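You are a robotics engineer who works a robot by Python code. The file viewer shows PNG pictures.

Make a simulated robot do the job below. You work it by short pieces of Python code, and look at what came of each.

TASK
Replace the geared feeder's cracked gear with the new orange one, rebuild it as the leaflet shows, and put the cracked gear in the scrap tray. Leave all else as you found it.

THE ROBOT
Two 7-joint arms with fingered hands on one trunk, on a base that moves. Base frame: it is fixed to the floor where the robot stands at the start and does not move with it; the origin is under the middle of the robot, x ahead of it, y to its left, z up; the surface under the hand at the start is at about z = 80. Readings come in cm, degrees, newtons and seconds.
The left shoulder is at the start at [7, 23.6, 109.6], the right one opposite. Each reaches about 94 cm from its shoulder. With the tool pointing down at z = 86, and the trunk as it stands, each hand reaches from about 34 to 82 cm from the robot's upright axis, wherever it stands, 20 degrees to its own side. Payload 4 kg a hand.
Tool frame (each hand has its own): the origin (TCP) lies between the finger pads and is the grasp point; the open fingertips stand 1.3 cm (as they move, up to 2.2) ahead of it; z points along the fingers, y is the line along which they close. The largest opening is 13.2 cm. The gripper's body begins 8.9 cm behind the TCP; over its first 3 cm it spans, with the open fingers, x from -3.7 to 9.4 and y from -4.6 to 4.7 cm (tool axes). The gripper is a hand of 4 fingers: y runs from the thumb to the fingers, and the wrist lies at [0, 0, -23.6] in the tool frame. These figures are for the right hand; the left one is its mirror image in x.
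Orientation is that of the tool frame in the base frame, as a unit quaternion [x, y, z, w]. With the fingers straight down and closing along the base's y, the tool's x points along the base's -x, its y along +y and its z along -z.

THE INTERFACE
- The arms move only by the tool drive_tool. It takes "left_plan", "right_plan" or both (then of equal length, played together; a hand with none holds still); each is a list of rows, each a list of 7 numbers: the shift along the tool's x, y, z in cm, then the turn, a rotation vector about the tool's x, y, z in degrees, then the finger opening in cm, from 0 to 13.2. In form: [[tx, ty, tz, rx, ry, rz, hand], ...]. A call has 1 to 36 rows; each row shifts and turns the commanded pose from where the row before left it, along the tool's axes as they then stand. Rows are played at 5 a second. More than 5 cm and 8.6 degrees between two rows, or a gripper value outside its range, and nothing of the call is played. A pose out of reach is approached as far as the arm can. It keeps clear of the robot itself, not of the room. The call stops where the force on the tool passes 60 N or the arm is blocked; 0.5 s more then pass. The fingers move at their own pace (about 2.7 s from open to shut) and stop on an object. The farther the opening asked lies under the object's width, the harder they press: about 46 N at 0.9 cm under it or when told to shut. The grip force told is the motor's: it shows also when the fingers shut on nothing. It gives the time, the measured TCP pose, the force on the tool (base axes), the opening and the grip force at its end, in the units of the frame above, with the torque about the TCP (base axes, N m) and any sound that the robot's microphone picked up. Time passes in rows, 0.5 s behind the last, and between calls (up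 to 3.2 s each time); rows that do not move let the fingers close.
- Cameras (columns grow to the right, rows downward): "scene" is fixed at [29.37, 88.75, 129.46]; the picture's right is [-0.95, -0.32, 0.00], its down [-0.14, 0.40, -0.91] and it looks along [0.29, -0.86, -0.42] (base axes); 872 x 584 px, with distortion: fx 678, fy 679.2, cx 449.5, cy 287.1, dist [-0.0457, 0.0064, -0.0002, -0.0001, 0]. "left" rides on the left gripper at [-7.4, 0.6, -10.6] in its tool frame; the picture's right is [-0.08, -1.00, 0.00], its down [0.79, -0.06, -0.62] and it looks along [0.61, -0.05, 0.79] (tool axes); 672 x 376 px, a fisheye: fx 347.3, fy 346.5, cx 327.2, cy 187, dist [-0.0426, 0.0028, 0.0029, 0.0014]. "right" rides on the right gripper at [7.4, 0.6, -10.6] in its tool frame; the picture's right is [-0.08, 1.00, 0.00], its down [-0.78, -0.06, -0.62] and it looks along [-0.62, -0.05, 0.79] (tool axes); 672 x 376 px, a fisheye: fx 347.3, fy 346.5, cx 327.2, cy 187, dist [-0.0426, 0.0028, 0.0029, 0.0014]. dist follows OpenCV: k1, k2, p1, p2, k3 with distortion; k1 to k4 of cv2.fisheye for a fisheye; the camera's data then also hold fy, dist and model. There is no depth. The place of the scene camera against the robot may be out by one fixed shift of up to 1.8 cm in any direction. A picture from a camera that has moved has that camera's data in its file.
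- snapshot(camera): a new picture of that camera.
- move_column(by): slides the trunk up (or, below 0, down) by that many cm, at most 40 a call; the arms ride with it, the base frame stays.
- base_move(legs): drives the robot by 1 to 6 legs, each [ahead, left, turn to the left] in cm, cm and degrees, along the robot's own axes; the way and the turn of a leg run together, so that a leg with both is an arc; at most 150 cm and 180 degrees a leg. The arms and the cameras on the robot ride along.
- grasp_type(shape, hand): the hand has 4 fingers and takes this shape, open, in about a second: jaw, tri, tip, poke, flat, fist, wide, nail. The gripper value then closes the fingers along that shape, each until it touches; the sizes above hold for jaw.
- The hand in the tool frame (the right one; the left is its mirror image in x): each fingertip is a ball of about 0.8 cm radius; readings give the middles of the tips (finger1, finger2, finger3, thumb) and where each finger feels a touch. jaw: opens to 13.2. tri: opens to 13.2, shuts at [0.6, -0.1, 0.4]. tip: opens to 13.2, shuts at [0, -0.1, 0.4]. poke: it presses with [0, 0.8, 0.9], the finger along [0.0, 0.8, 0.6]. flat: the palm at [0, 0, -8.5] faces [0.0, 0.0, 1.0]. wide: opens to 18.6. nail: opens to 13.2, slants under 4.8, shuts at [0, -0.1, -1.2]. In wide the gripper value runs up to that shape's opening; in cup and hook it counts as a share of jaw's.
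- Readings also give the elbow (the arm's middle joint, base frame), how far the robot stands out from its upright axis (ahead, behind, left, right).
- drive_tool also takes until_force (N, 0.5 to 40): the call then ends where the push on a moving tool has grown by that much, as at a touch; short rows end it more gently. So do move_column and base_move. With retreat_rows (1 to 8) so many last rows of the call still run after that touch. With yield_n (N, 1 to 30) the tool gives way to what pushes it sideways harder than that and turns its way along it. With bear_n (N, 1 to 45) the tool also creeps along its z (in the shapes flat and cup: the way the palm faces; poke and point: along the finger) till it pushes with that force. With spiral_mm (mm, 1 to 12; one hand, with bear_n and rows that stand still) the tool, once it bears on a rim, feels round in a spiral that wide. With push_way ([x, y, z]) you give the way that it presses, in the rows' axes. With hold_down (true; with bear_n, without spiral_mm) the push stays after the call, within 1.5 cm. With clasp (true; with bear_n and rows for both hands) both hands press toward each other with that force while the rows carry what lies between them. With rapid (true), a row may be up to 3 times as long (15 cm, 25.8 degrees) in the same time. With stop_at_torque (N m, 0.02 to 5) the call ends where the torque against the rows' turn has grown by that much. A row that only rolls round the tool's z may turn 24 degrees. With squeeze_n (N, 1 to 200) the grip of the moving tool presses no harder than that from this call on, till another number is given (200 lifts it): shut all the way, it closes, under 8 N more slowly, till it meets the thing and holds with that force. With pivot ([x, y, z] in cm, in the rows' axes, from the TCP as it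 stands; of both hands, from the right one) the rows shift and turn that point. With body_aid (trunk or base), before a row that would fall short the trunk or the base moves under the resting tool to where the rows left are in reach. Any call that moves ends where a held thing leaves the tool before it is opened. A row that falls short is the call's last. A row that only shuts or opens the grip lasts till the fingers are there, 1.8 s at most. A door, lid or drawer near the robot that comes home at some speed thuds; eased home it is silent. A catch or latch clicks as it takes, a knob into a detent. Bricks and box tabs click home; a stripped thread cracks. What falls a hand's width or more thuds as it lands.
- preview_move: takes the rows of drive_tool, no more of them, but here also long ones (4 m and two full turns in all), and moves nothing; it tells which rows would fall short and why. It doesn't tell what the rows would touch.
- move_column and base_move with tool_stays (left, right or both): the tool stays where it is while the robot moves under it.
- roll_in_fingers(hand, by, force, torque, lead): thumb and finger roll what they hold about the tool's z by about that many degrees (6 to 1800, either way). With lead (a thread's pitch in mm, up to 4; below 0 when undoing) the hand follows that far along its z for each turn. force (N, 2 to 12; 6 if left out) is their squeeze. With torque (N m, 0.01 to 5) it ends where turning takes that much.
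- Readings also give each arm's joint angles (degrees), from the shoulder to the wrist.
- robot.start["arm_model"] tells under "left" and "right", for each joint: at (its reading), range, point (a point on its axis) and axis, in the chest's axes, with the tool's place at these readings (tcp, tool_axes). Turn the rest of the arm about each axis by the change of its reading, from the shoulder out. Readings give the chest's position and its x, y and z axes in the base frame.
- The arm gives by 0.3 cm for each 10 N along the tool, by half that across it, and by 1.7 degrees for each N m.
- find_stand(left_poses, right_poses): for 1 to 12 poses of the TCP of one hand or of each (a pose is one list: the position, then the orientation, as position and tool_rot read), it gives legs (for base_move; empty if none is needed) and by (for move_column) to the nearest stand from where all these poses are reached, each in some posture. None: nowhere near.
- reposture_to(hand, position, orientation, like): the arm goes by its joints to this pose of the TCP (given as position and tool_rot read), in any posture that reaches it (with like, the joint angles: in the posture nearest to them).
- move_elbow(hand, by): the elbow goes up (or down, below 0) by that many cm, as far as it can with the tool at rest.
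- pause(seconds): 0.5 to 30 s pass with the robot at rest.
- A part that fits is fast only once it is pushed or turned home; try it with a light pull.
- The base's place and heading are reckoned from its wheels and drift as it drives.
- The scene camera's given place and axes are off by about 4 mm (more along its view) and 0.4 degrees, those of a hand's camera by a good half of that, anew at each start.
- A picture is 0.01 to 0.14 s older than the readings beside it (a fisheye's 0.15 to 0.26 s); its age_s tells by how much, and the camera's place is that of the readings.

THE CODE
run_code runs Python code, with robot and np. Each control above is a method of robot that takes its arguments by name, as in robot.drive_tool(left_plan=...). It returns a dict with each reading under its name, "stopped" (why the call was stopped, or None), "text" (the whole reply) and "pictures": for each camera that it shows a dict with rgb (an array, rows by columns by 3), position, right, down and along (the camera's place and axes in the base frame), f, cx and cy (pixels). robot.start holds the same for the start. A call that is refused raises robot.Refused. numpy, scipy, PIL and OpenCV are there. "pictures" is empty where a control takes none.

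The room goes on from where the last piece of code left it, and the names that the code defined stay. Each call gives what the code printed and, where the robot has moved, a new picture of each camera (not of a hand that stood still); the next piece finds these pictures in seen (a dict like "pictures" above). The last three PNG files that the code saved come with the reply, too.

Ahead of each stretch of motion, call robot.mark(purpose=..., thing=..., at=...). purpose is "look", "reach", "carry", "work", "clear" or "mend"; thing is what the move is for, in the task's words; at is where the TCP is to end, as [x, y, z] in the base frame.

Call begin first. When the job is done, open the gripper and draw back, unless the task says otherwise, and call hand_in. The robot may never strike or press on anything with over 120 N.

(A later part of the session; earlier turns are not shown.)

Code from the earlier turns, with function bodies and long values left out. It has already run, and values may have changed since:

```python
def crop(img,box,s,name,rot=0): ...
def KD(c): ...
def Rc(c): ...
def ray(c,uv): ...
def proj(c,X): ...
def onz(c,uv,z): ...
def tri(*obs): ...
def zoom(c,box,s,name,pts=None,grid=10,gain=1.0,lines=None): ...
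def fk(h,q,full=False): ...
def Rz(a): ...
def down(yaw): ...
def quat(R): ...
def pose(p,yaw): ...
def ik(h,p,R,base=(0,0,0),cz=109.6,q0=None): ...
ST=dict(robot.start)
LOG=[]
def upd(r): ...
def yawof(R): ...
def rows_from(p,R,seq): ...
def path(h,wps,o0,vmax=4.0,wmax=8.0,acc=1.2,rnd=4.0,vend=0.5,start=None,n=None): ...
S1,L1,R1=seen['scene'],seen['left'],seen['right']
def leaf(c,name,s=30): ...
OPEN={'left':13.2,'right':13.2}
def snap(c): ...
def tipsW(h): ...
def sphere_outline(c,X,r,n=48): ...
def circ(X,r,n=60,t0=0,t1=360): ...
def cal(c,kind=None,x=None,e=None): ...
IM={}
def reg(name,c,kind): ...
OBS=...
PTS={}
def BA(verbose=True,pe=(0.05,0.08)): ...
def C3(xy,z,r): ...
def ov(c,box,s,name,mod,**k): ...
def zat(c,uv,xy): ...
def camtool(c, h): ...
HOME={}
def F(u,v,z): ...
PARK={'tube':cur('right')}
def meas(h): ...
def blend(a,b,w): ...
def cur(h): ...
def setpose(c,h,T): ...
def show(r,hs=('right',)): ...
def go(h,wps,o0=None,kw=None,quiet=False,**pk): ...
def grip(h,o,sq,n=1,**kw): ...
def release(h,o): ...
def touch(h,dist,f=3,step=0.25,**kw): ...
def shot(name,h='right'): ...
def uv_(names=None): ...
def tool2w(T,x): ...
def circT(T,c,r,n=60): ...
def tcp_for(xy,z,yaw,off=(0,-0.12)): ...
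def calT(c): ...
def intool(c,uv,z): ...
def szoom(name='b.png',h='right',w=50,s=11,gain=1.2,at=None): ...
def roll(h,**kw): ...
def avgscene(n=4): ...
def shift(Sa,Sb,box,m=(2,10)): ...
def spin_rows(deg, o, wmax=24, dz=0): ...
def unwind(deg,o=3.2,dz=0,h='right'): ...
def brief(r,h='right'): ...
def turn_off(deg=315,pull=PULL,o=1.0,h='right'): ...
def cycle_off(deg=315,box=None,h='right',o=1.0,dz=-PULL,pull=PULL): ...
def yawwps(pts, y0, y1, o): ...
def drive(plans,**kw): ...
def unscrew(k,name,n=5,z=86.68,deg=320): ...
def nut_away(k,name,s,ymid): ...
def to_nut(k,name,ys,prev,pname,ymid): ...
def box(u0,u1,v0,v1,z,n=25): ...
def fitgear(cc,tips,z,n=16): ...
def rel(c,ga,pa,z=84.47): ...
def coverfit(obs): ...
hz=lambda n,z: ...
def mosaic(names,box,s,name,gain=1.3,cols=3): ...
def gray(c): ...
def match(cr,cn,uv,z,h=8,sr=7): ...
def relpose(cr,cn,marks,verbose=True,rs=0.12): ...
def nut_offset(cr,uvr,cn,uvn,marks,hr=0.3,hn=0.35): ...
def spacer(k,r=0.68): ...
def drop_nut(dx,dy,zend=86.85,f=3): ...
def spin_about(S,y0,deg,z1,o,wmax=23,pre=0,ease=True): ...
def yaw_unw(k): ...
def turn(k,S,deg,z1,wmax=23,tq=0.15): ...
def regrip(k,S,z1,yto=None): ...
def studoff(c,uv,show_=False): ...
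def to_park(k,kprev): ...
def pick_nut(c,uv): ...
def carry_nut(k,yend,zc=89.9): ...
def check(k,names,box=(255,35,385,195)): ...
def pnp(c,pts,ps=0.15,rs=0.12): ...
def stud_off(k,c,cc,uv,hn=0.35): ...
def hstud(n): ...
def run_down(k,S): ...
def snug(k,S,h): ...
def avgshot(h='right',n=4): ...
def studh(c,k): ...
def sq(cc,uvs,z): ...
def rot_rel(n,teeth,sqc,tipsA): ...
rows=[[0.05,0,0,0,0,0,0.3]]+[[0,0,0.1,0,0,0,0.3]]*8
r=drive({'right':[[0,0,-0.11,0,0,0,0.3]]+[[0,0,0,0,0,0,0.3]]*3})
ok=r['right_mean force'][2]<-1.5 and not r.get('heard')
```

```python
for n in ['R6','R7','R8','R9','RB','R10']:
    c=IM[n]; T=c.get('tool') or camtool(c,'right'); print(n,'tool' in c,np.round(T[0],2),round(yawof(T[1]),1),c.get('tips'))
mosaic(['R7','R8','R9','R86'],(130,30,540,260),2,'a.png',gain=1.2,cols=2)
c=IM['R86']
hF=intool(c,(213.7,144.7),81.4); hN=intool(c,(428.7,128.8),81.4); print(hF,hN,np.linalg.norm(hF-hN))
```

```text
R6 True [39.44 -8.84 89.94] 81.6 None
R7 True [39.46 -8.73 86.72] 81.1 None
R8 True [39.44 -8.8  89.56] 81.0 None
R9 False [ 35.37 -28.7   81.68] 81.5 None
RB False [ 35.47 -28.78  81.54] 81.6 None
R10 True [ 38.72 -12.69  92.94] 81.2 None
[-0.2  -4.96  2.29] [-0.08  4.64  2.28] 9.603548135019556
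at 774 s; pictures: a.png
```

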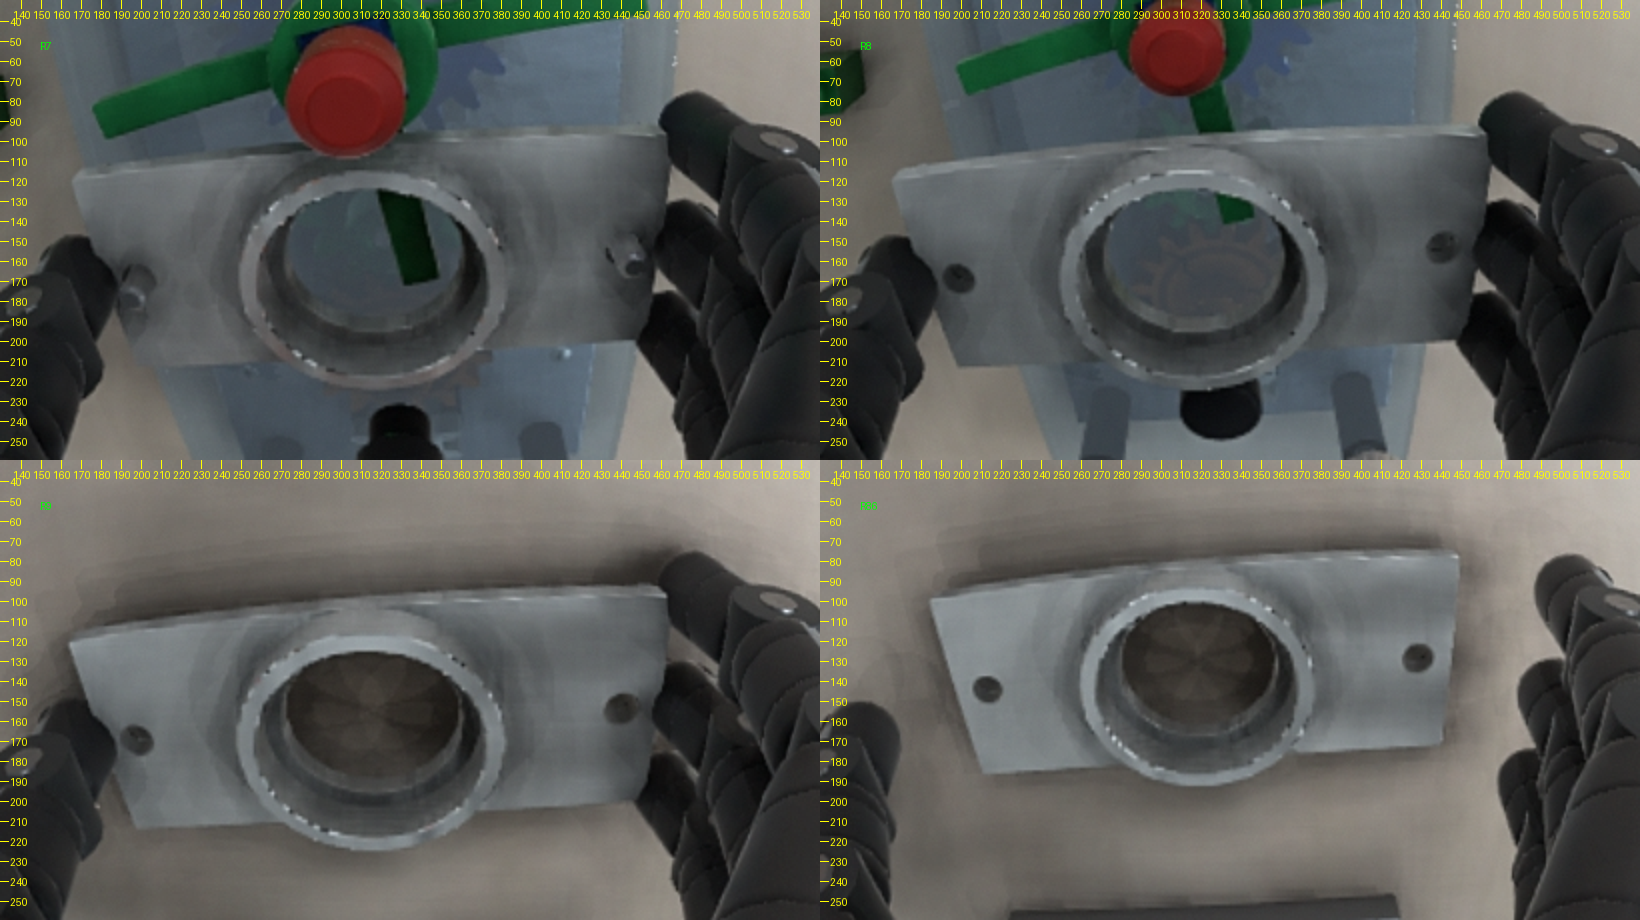

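```python
c8=IM['R8']; z8=c8['tool'][0][2]
for dz in (0.05,0.15,0.25):
    a=intool(c8,(199,168.5),z8-dz); b=intool(c8,(441,152.5),z8-dz); print(dz,a,b,np.linalg.norm(a-b))
a=intool(c8,(199,168.5),z8-0.15); b=intool(c8,(441,152.5),z8-0.15)
dang=np.degrees(np.arctan2((hN-hF)[0],(hN-hF)[1])-np.arctan2((b-a)[0],(b-a)[1])); d=(hF+hN)/2-(a+b)/2; print(d,dang)
p,R=cur('right'); g=p+R@np.array([d[0]-0.05,d[1],0]); g[2]=81.58; Rg=down(yawof(R)+dang)
r=go('right',[(g+[0,0,0.9],Rg,12.6),(g,Rg,12.4)],vmax=0.9,rnd=0.6,vend=0.3,kw=dict(until_force=3),quiet=True); brief(r)
r=drive({'right':[[0,0,0,0,0,0,0.0]]*4},squeeze_n=16); show(r); shot('R87')
if ST['right_finger_force']>10 and ST['right_opening']>10:
    p,R=cur('right'); H=HOME['bridge']; Rh=down(yawof(H[1])); g=np.r_[H[0][:2],89.3]
    robot.mark(purpose='carry',thing='white bridge',at=list(H[0]))
    r=go('right',[(np.array([p[0]+0.2,p[1]+1,91.8]),R,0.0,2.5),(g+[0,0,2.5],Rh,0.0),(g,Rh,0.0,0.9)],vmax=2.8,acc=0.8,rnd=1.8,vend=0.3)
    r=upd(robot.pause(seconds=0.5)); shot('R88')
    mosaic(['R87','R88','R8'],(130,10,540,300),2,'a.png',gain=1.2,cols=2); szoom('b.png',w=55,s=9,at=F(0.5,0,87))
```

```text
0.05 [ 0.05 -4.9   0.05] [0.11 4.56 0.05] 9.457554236716296
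0.15 [-0.01 -4.95  0.15] [0.05 4.6  0.15] 9.545417673131944
0.25 [-0.08 -5.    0.25] [-0.02  4.63  0.25] 9.633281109547568
[-0.16  0.02  2.14] 0.35067932916118566
t 775.6 None p [35.71, -28.67, 81.67] cmd [ 35.67 -28.68  81.59] Fmean None F [-0.3, 0.0, 0.4] T [-0.02, 0.01, 0.01] grip 0.0 touch None j7 -46.8 
t 777.3 stopped: None
  right [ 35.71 -28.72  81.72] yaw 81.8 | cmd [ 35.67 -28.68  81.59] 81.9 [ 0.01 -0.01] F [-0.5, 0.2, 0.2] T [-0.04, -0.06, 0.01] open 10.43 grip 16.1
   q [100.3, 52.7, -125.8, 113.7, -62.0, -5.1, -46.9] tips [[2.32, 5.9, 0.51], [-0.01, 5.89, 0.47], [-2.35, 5.9, 0.59], [-0.04, -6.46, 0.41]]
    right_mean force [-0.01, -0.02, 0.3]
    right_touch [[2.32, 5.3, 0.52], [0.04, 5.34, 0.49], [-2.36, 5.37, 0.64], [0.03, -5.89, 0.33]]
t 778.8 stopped: stopped in row 6 (right hand): the held thing left the tool; the commanded pose is now the measured one
  right [ 35.96 -28.17  88.82] yaw 81.8 | cmd [ 35.84 -28.01  88.77] 81.9 [ 0.02 -0.03] F [-0.9, 0.1, -0.3] T [0.04, 0.02, -0.03] open 5.6 grip 16.0
   q [107.7, 54.9, -120.6, 119.1, -71.1, 1.0, -42.9] tips [[2.36, 3.77, 0.53], [-0.01, 3.73, 0.48], [-2.22, 3.91, 0.5], [-0.01, -3.45, 0.25]]
at 780 s; pictures: scene, right, a.png, b.png
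```

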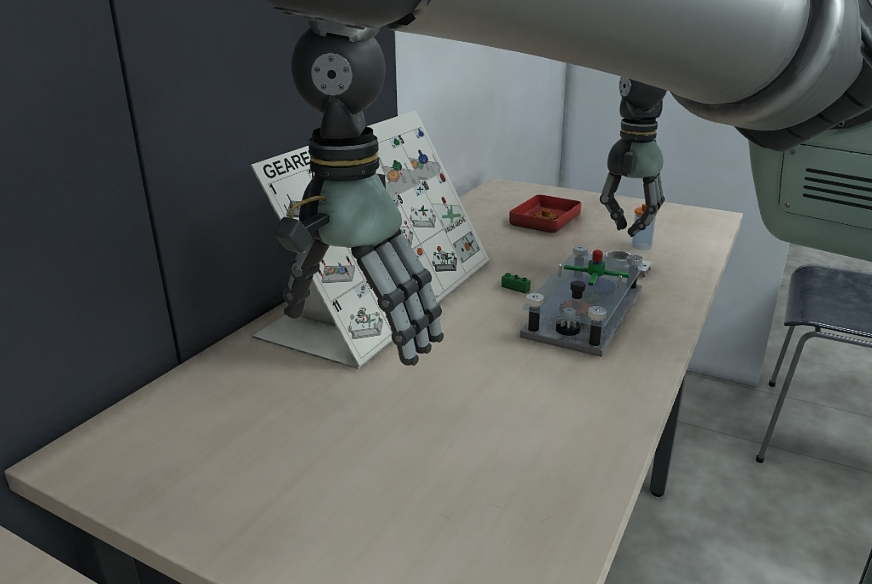

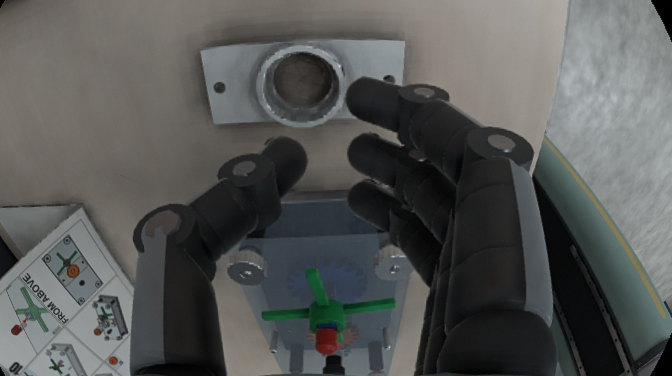

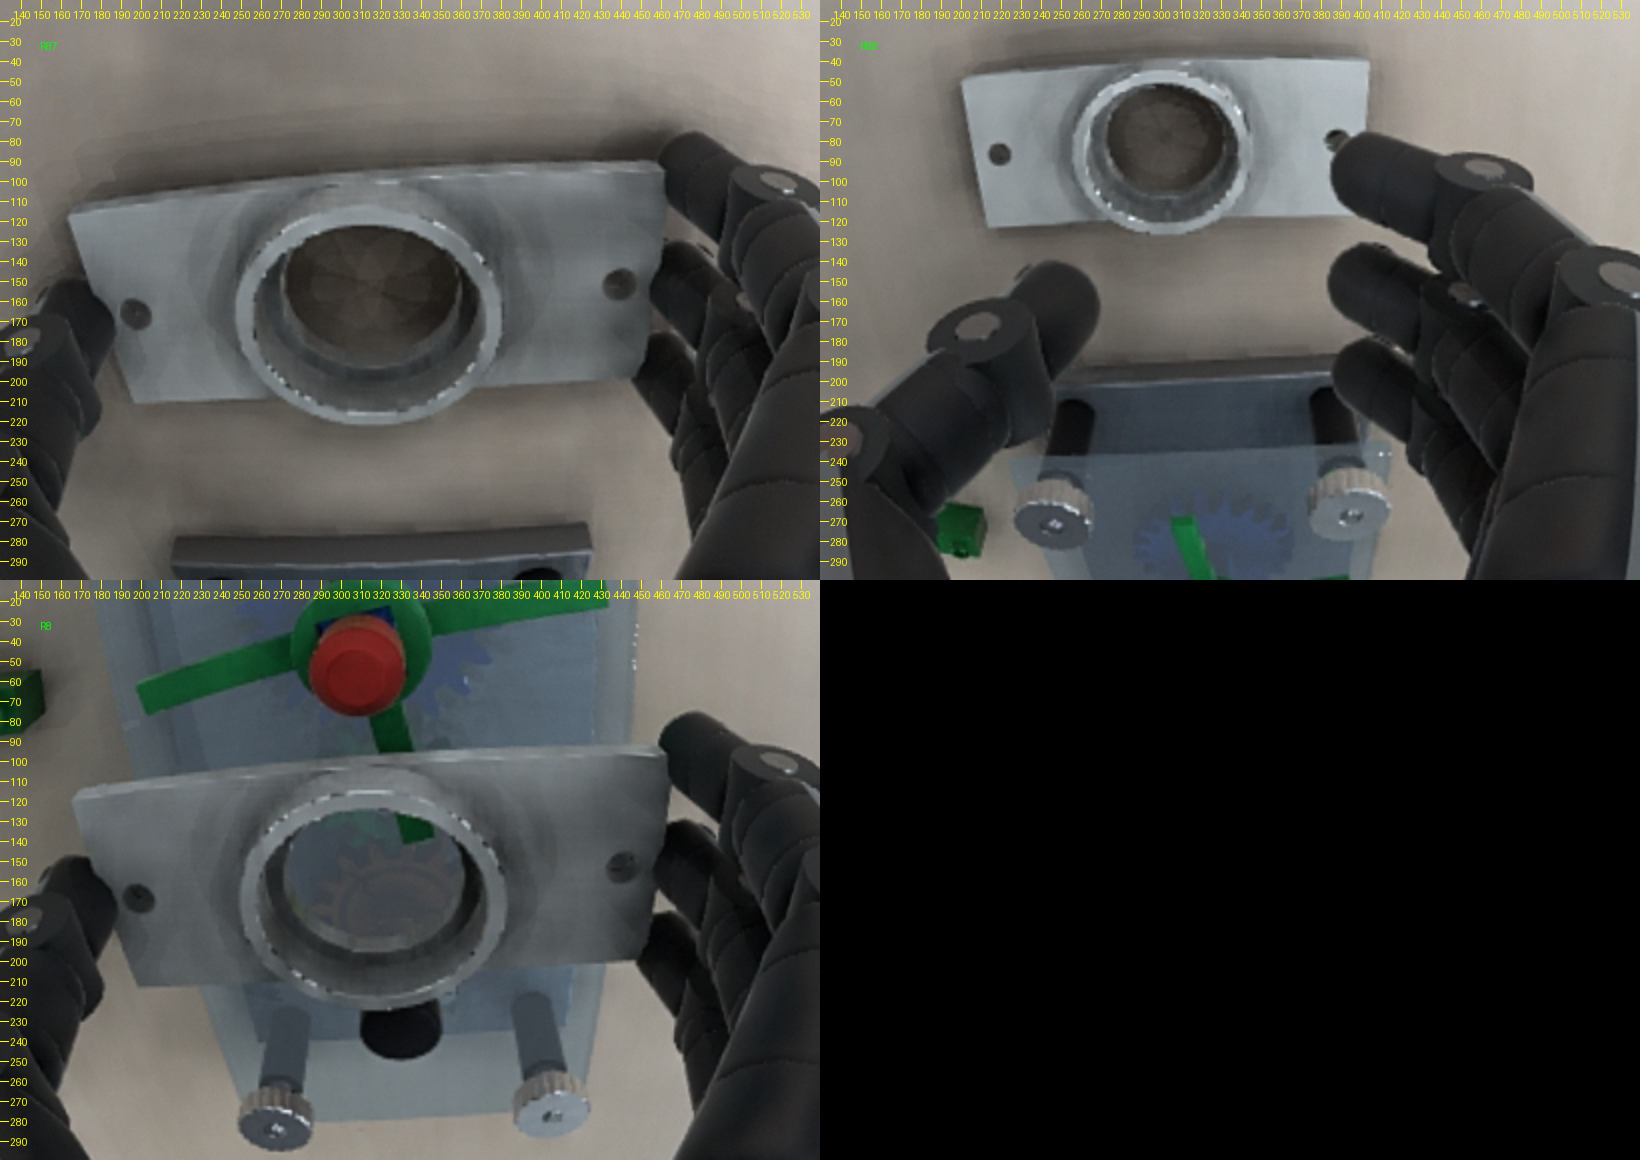

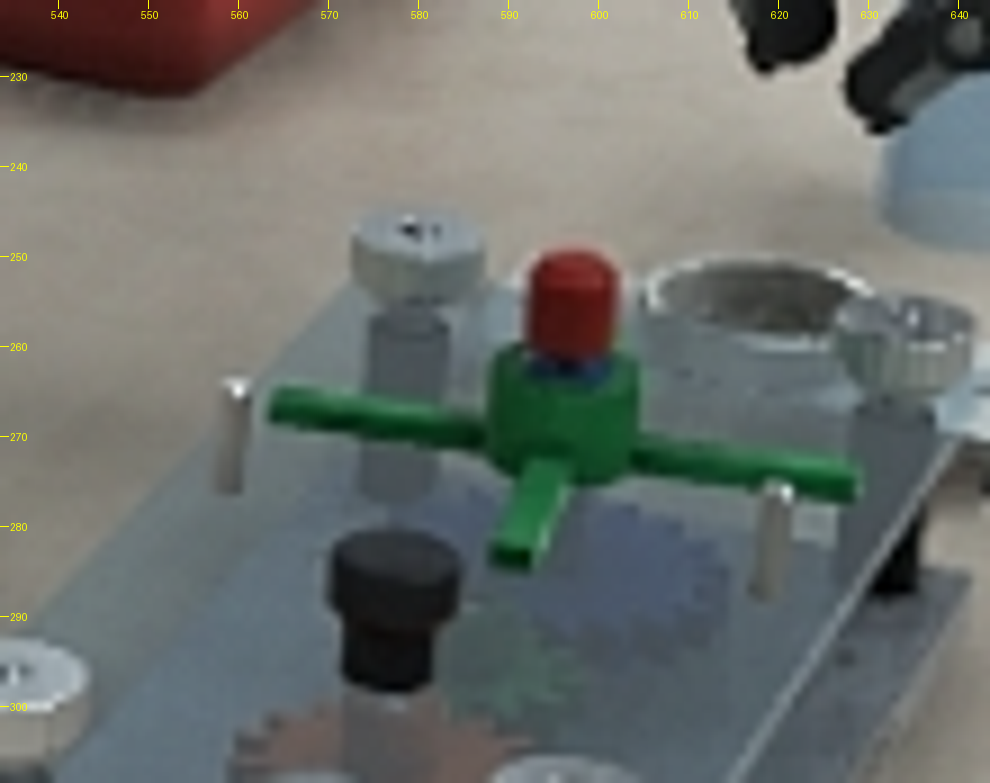

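```python
c=IM['R88']; hF=onz(calT(c),(219,86.5),81.42); hN=onz(calT(c),(388,79.7),81.42); ce=(hF+hN)/2; e=hN-hF
yb=np.degrees(np.arctan2(e[1],e[0]))%360-90; print(ce,np.linalg.norm(e),yb, [q.get('heard') for q in LOG[-4:]])
Rg=down(yb+0.3); g=np.r_[ce[:2],83.4]-Rg@np.array([0.0,-0.2,0]); g[2]=83.4
robot.mark(purpose='mend',thing='white bridge',at=[g[0],g[1],81.45])
rows=path('right',[(g+[0,0,3],Rg,12.8),(g,Rg,12.8)],12.8,vmax=1.0,acc=0.5,rnd=2,vend=0.4); print(len(rows))
rows=[[0,0,0,0,0,0,12.8]]+rows
r=drive({'right':rows},until_force=4); r=upd(robot.pause(seconds=0.5)); show(r)
c=shot('R89'); zoom(c,(130,30,540,260),3,'a.png',gain=1.2)
```

```text
[ 36.89 -28.73  81.42] 9.551750916718918 79.30859949798202 [None, None, None, None]
7
t 785.8 stopped: None
  right [ 36.61 -28.73  83.38] yaw 79.7 | cmd [ 36.68 -28.7   83.39] 79.6 [0.03 0.02] F [-0.1, -0.2, -0.5] T [-0.01, 0.03, 0.01] open 12.98 grip 0.1
   q [101.3, 52.5, -123.4, 113.3, -64.6, -3.2, -44.5] tips [[2.24, 7.14, 0.48], [0.02, 7.23, 0.51], [-2.29, 7.23, 0.67], [0.01, -7.32, 0.44]]
    right_mean force [-0.03, 0.28, 0.28]
at 786 s; pictures: scene, right, a.png
```

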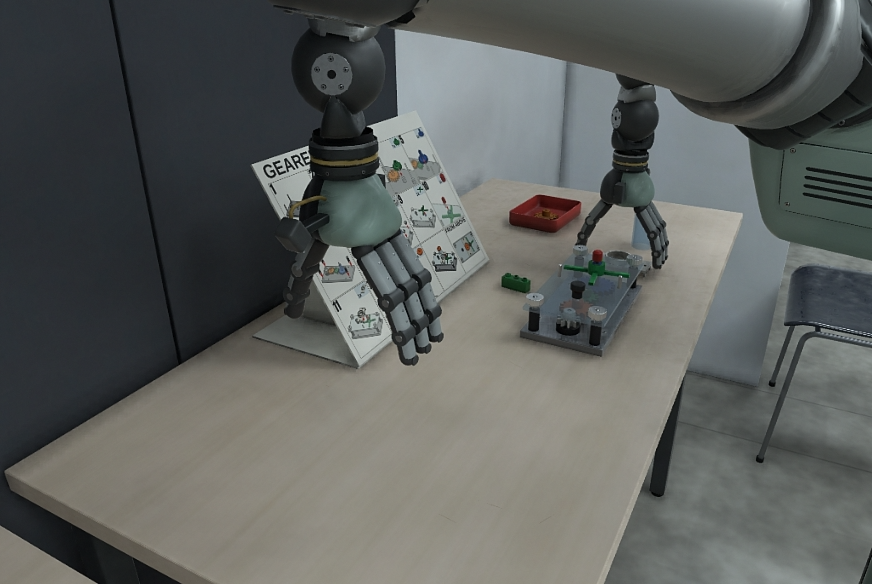

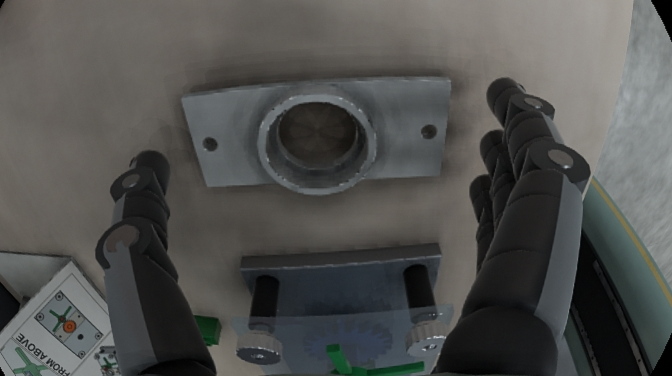

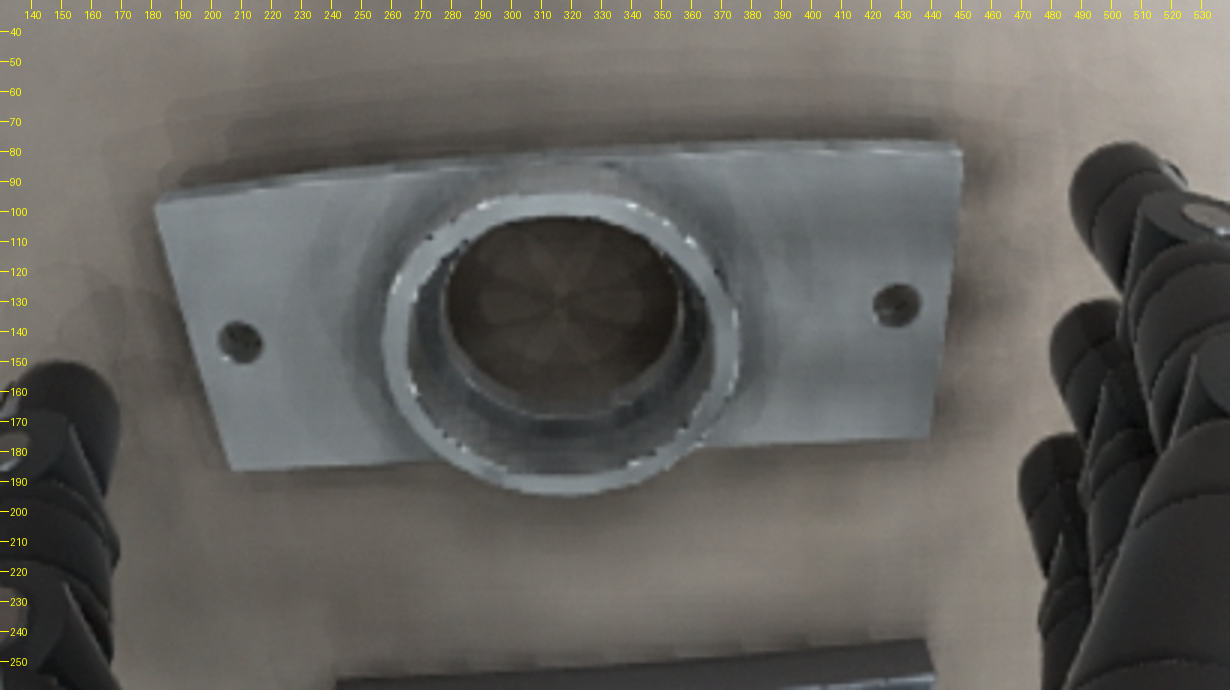

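```python
hF=intool(c,(209.7,143.7),81.42); hN=intool(c,(428.3,131.3),81.42); d=(hF+hN)/2; dang=np.degrees(np.arctan2((hN-hF)[0],(hN-hF)[1])); print(hF,hN,d,dang)
p,R=cur('right'); g=p+R@np.array([d[0],d[1]+0.2,0]); Rg=down(yawof(R)+dang)
zs=[82.9,82.4,82.0,81.75,81.6,81.45,81.3,81.15,81.0]
r=drive({'right':rows_from(p,R,[(np.array([g[0],g[1],z]),Rg,12.2) for z in zs])},until_force=4); show(r)
r=drive({'right':[[0,0,0,0,0,0,10.0]]*4},squeeze_n=12); show(r); shot('R90')
mosaic(['R87','R90','R8'],(130,60,540,240),2,'a.png',gain=1.2,cols=2)
```

```text
[ 0.05 -5.    1.98] [-0.03  4.54  1.97] [ 0.01 -0.23  1.98] -0.4668348129534
t 788.1 stopped: None
  right [ 36.75 -28.88  81.16] yaw 79.4 | cmd [ 36.72 -28.75  81.03] 79.2 [-0.02  0.03] F [0.6, -0.1, 3.5] T [0.04, 0.07, -0.04] open 12.15 grip 0.1
   q [98.3, 51.5, -123.9, 111.0, -62.4, -4.6, -45.3] tips [[2.3, 6.9, 0.51], [-0.01, 7.01, 0.55], [-2.3, 6.94, 0.53], [-0.02, -7.13, 0.22]]
    right_touch [[2.36, 7.1, 1.14], [0.04, 6.98, 1.23], [-2.16, 7.11, 1.23], [-0.03, -7.06, 1.22]]
t 789.4 stopped: None
  right [ 36.76 -28.77  81.35] yaw 79.4 | cmd [ 36.72 -28.75  81.03] 79.2 [-0.02  0.03] F [-0.8, -0.1, 6.4] T [0.03, 0.08, -0.04] open 10.7 grip 11.4
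   q [98.4, 51.5, -123.8, 111.0, -62.5, -4.5, -45.3] tips [[2.3, 6.09, 0.57], [0.03, 6.12, 0.41], [-2.28, 6.07, 0.51], [0.0, -6.43, 0.44]]
    right_mean force [-0.94, 0.11, 5.36]
    right_touch [[2.32, 5.65, 0.68], [-0.06, 5.93, 0.8], [-2.3, 5.97, 0.77], [-0.03, -5.91, 0.37]]
at 789 s; pictures: scene, right, a.png
```

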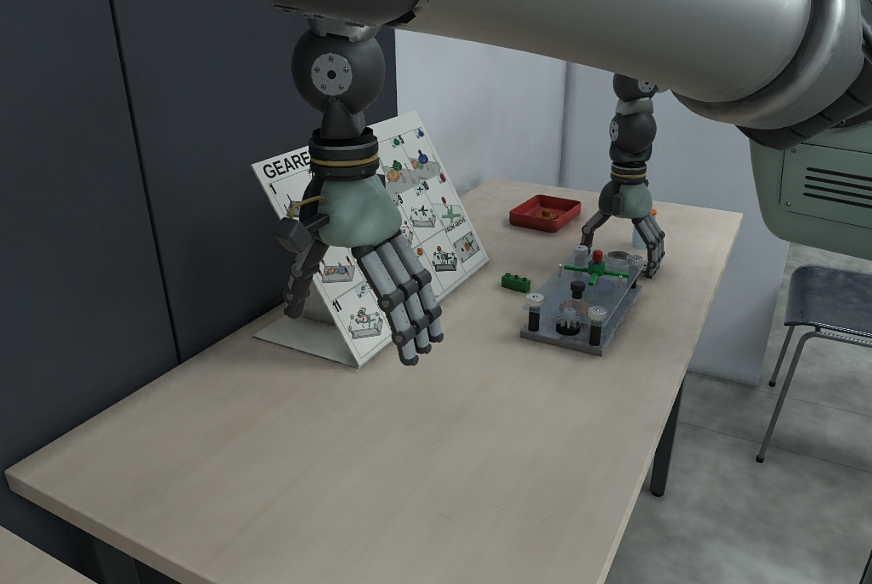

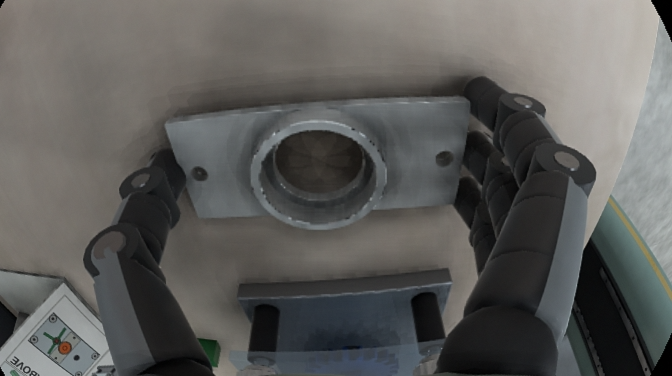

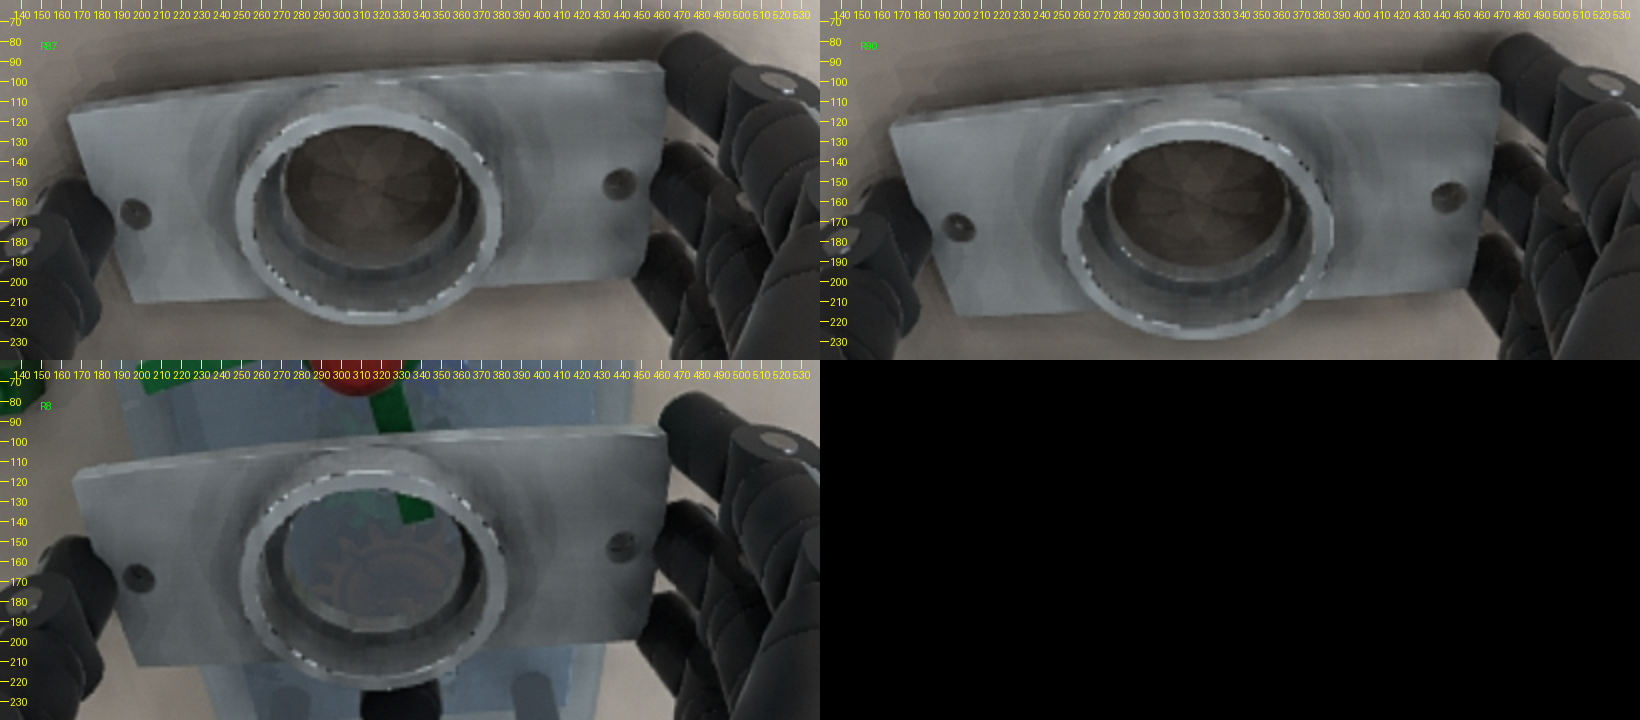

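```python
r=drive({'right':[[0,0,-0.3,0,0,0,9.5],[0,0,-0.15,0,0,0,9.5],[0,0,-0.2,0,0,0,9.5],[0,0,-0.4,0,0,0,9.5],[0,0,-0.7,0,0,0,9.5]]}); show(r); shot('R91')
mosaic(['R90','R91'],(130,60,540,240),2,'a.png',gain=1.2,cols=2)
```

```text
t 790.8 stopped: None
  right [ 36.68 -28.73  82.78] yaw 79.3 | cmd [ 36.71 -28.74  82.78] 79.2 [-0.02  0.05] F [0.5, 0.4, -0.6] T [0.01, 0.01, -0.01] open 10.5 grip 12.1
   q [100.0, 52.4, -123.0, 112.7, -64.3, -3.8, -44.4] tips [[2.27, 5.96, 0.5], [0.03, 6.12, 0.41], [-2.25, 6.02, 0.52], [0.0, -6.43, 0.44]]
    right_touch [[2.3, 5.47, 0.5], [0.02, 5.5, 0.48], [-2.19, 5.44, 0.49], [-0.03, -5.66, 0.15]]
at 791 s; pictures: scene, right, a.png
```

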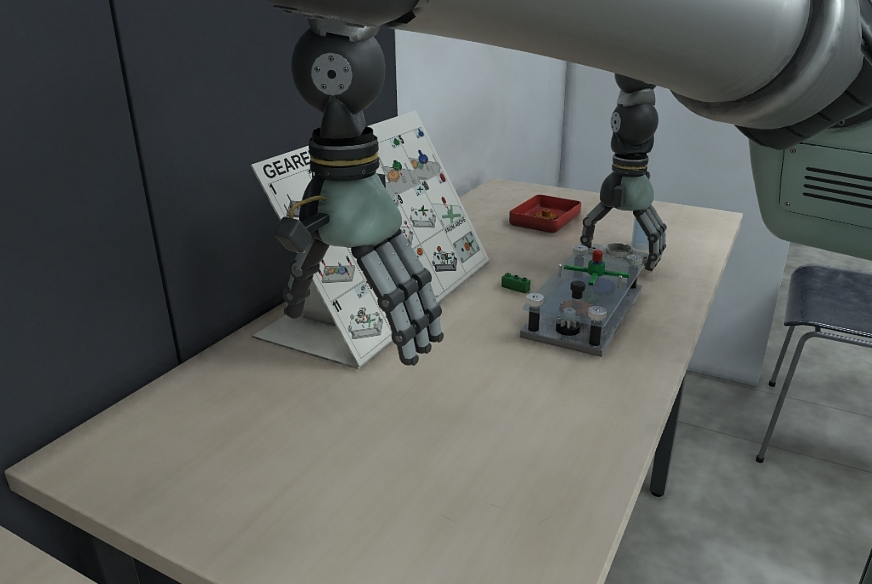

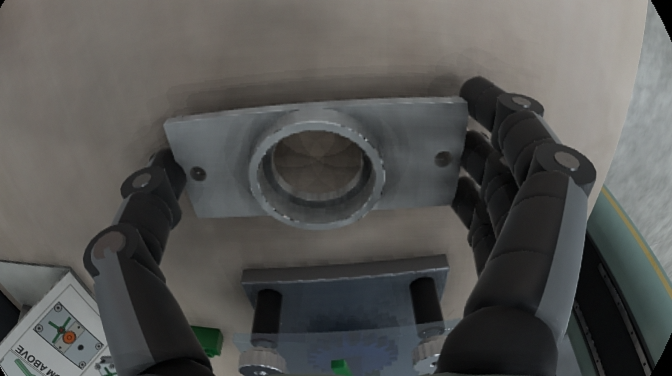

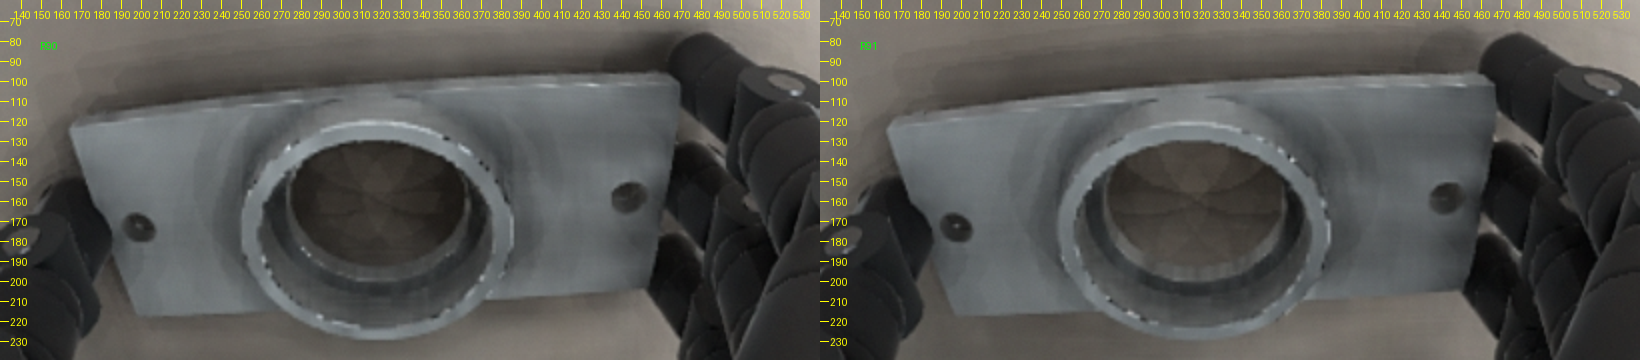

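```python
p,R=cur('right'); H=HOME['bridge']; Rh=down(yawof(H[1])); g=np.r_[H[0][:2],89.1]
robot.mark(purpose='carry',thing='white bridge',at=[g[0],g[1],86.5])
r=go('right',[(np.array([p[0]+0.2,p[1]+1,91.6]),R,9.5,2.0),(g+[0,0,2.5],Rh,9.5),(g,Rh,9.5,0.9)],o0=9.5,vmax=2.4,acc=0.6,rnd=1.8,vend=0.3)
r=upd(robot.pause(seconds=0.5)); shot('R92')
mosaic(['R92','R8'],(130,10,540,300),2.1,'a.png',gain=1.2,cols=2); szoom('b.png',w=55,s=9,at=F(0.5,0,87))
```

```text
t 794.6 stopped: None
  right [39.51 -8.97 89.08] yaw 80.8 | cmd [39.47 -8.84 89.1 ] 81.0 [ 0.06 -0.05] F [-0.1, 0.2, -0.1] T [0.0, 0.0, 0.0] open 10.49 grip 12.1
   q [105.4, 25.0, -115.3, 123.1, -66.9, 1.3, -8.1] tips [[2.27, 5.96, 0.5], [0.0, 6.05, 0.55], [-2.25, 6.02, 0.52], [0.0, -6.43, 0.44]]
    right_touch [[2.26, 5.47, 0.51], [-0.01, 5.44, 0.54], [-2.21, 5.29, 0.54], [-0.02, -5.86, 0.21]]
at 795 s; pictures: scene, right, a.png, b.png
```

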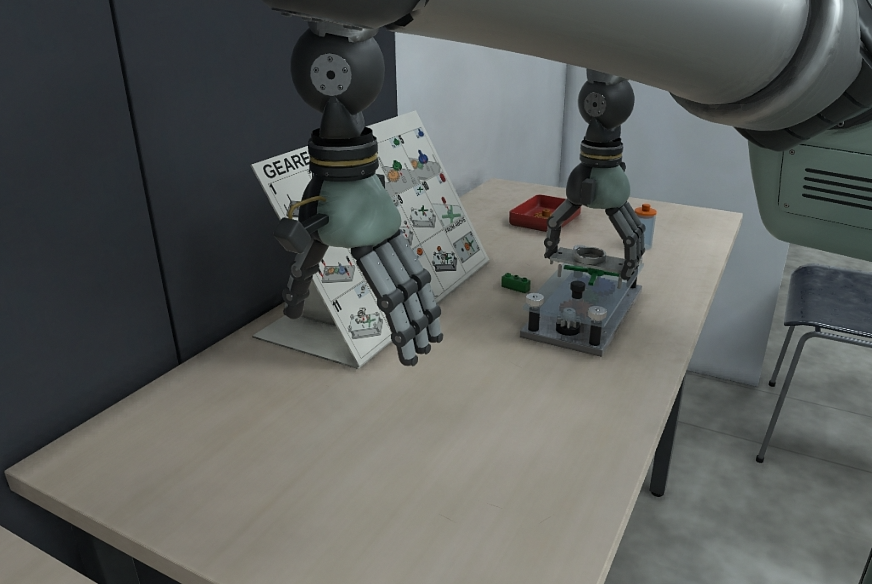

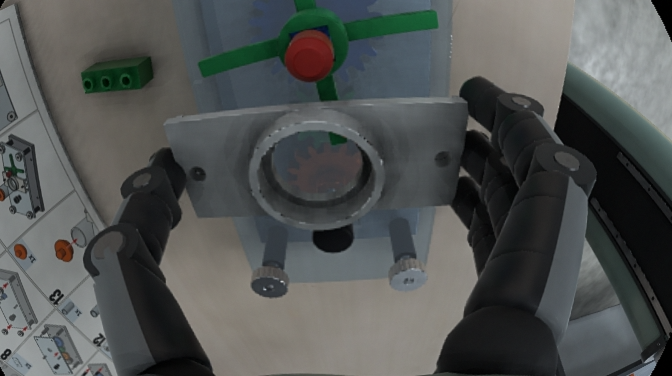

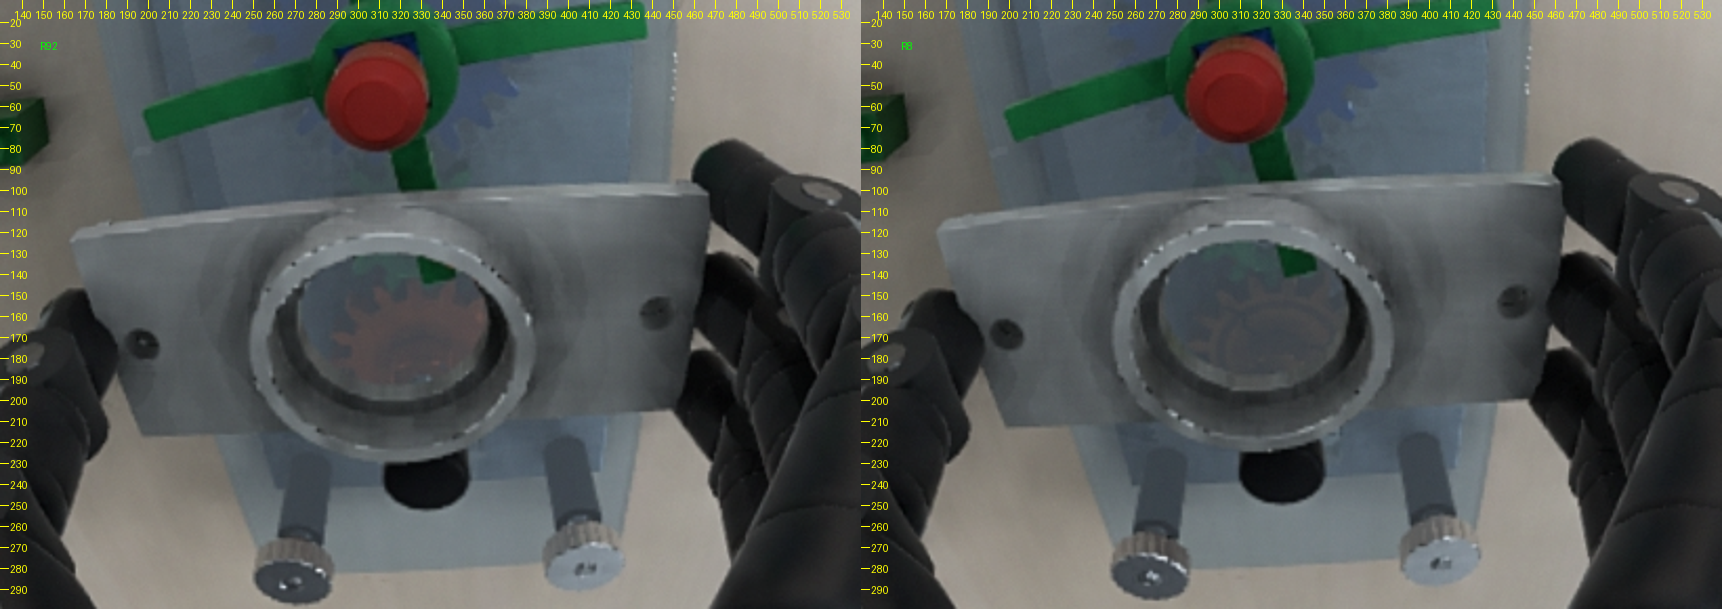

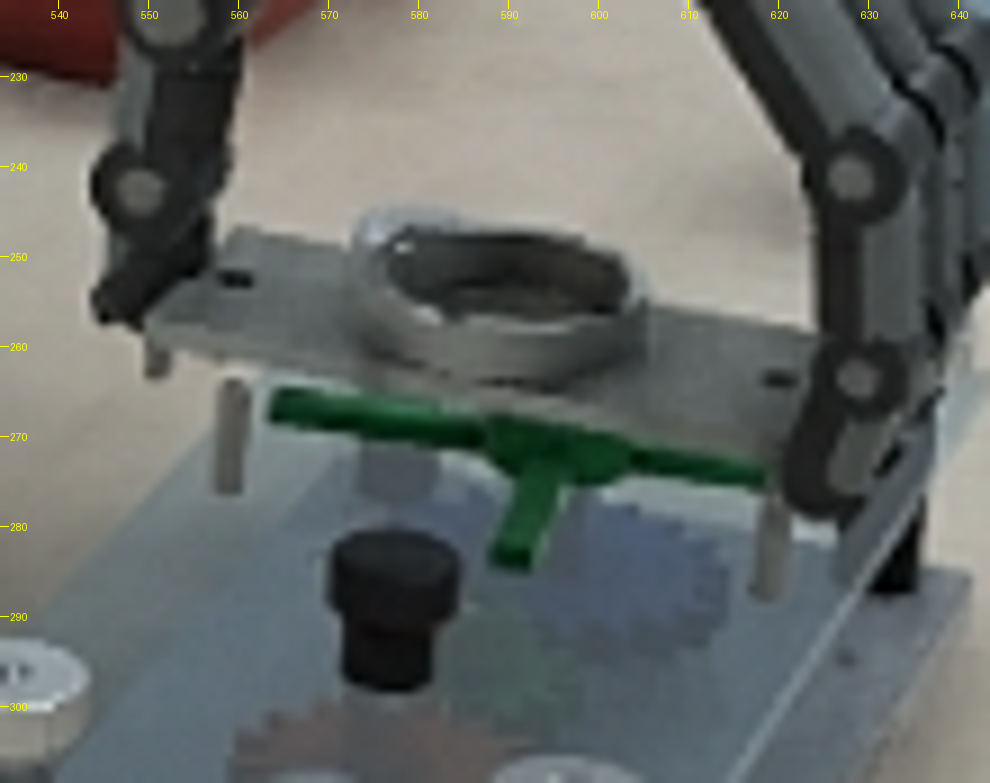

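```python
c=IM['R92']; zoom(c,(185,140,215,190),12,'a.png',gain=1.6,grid=5); zoom(c,(428,140,458,180),12,'b.png',gain=1.6,grid=5)
mk=[((308.5,58),88.9),((268,283),86.5),((405.5,277),86.5),((330,240),87.3),((110,78),82),((88,82),82)]
cc=relpose(IM['R8'],c,mk)
cc2=pnp(c,[('cap',(308.7,60)),('A',(268.7,286)),('B',(408,279.7))])
c8=pnp(IM['R8'],[('cap',(308,57.5)),('A',(268,284)),('B',(405,277.7))])
uvF,uvN=(197.5,173.5),(442,158.5)
def holes(cc,uvF,uvN,L=9.57):
    from scipy.optimize import brentq
    z=brentq(lambda z:np.linalg.norm(onz(cc,uvF,z)-onz(cc,uvN,z))-L,cc['position'][2]-13,cc['position'][2]-8); return onz(cc,uvF,z),onz(cc,uvN,z)
R=c['tool'][1]
a,b=holes(cc2,uvF,uvN); print('now',a,b,'to dowels',np.round((PTS['dowF']-a)@R,2),np.round((PTS['dowN']-b)@R,2))
a8,b8=holes(c8,(199,168.5),(441,152.5)); print('R8',a8,b8,'to dowels',np.round((PTS['dowF']-a8)@R,2),np.round((PTS['dowN']-b8)@R,2))
S=avgscene(); cS=cal(S,'scene'); print(OBS['dowF']['S'],OBS['dowN']['S'])
print('scene',proj(cS,np.r_[PTS['dowF'][:2],a[2]]),proj(cS,np.r_[PTS['dowN'][:2],a[2]]),proj(cS,a),proj(cS,b),proj(cS,PTS['dowF']),proj(cS,PTS['dowN']))
zoom(S,(548,243,632,293),13,'c.png',gain=1.5,grid=5)
```

```text
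5 marks; err [ 0.16  0.24 -0.15  0.05 -0.5   0.21] res [[0.3, 0.3], [0.2, 0.2], [-1.2, -0.4], [-0.3, -0.2], [-0.0, -0.0]] [0.86, 0.88, 0.97, 0.9, 0.97]
err [-0.02  0.07  0.02 -0.01 -0.02  0.  ] res [[0.1, 0.1], [-0.2, 0.1], [0.1, -0.2]]
err [-0.05 -0.11  0.2   0.08  0.01 -0.04] res [[-0.1, 0.3], [-0.5, -0.1], [1.3, -0.6]]
now [44.48 -9.48 89.17] [35.02 -8.01 89.17] to dowels [0.03 0.17 1.97] [0.11 0.18 1.94]
R8 [44.4  -9.53 89.14] [34.94 -8.1  89.14] to dowels [-0.03  0.11  1.94] [0.02 0.11 1.92]
(559.3, 264.8) (619.4, 276.5)
scene [560.19 252.64] [621.16 263.68] [559.11 252.52] [619.82 263.74] [559.34 264.31] [619.8  275.55]
at 795 s; pictures: a.png, b.png, c.png
```

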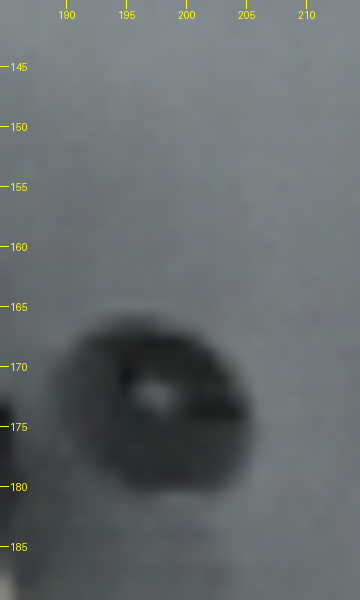

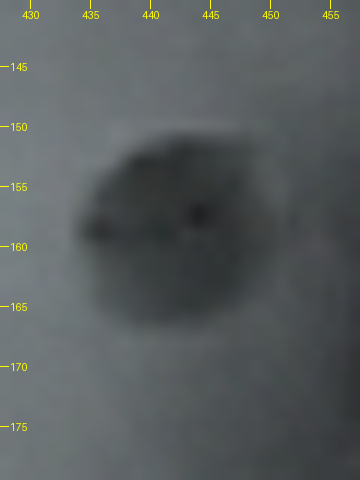

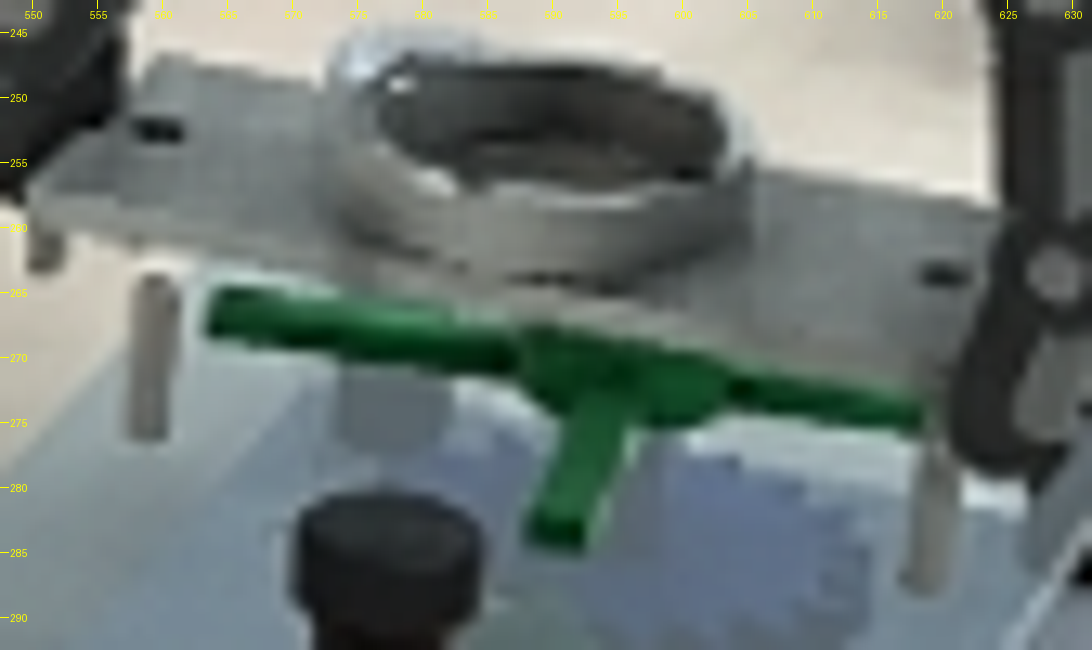

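```python
p,R=cur('right'); g=p+R@np.array([0.05,0.12,0]); Rg=down(yawof(R)+0.3)
robot.mark(purpose='work',thing='white bridge',at=[g[0],g[1],86.5])
zs=[88.8,88.4,88.0,87.7,87.5,87.3,87.1,86.9,86.7,86.5,86.3]
r=drive({'right':rows_from(p,R,[(np.array([g[0],g[1],z]),Rg,9.5) for z in zs])},until_force=3); brief(r)
r=upd(robot.pause(seconds=0.5)); brief(r); shot('R93')
mosaic(['R93','R7'],(130,10,540,300),2.1,'a.png',gain=1.4,cols=2); IM['Sf']=avgscene(); mosaic(['Sf','S1'],(545,245,635,300),9,'b.png',gain=1.5)
```

```text
t 797.9 stopped in row 11 (right hand): the force on the tool changed by as much as was asked; the commanded pose now lies on the row's line, as far along as the tool got p [39.39, -8.87, 86.6] cmd [39.35 -8.87 86.6 ] Fmean None F [2.6, 0.6, 0.9] T [0.1, 0.45, -0.07] grip 11.9 touch None j7 -9.8 
t 798.4 None p [39.39, -8.9, 86.65] cmd [39.35 -8.87 86.6 ] Fmean [1.71, 0.21, 1.51] F [2.8, -0.4, 1.6] T [0.01, 0.32, 0.09] grip 5.0 touch [[2.08, 5.38, -0.49], [0.09, 5.4, -0.42], [-2.1, 5.51, -0.5], [0.04, -5.78, -0.58]] j7 -10.0
at 798 s; pictures: scene, right, a.png, b.png
```

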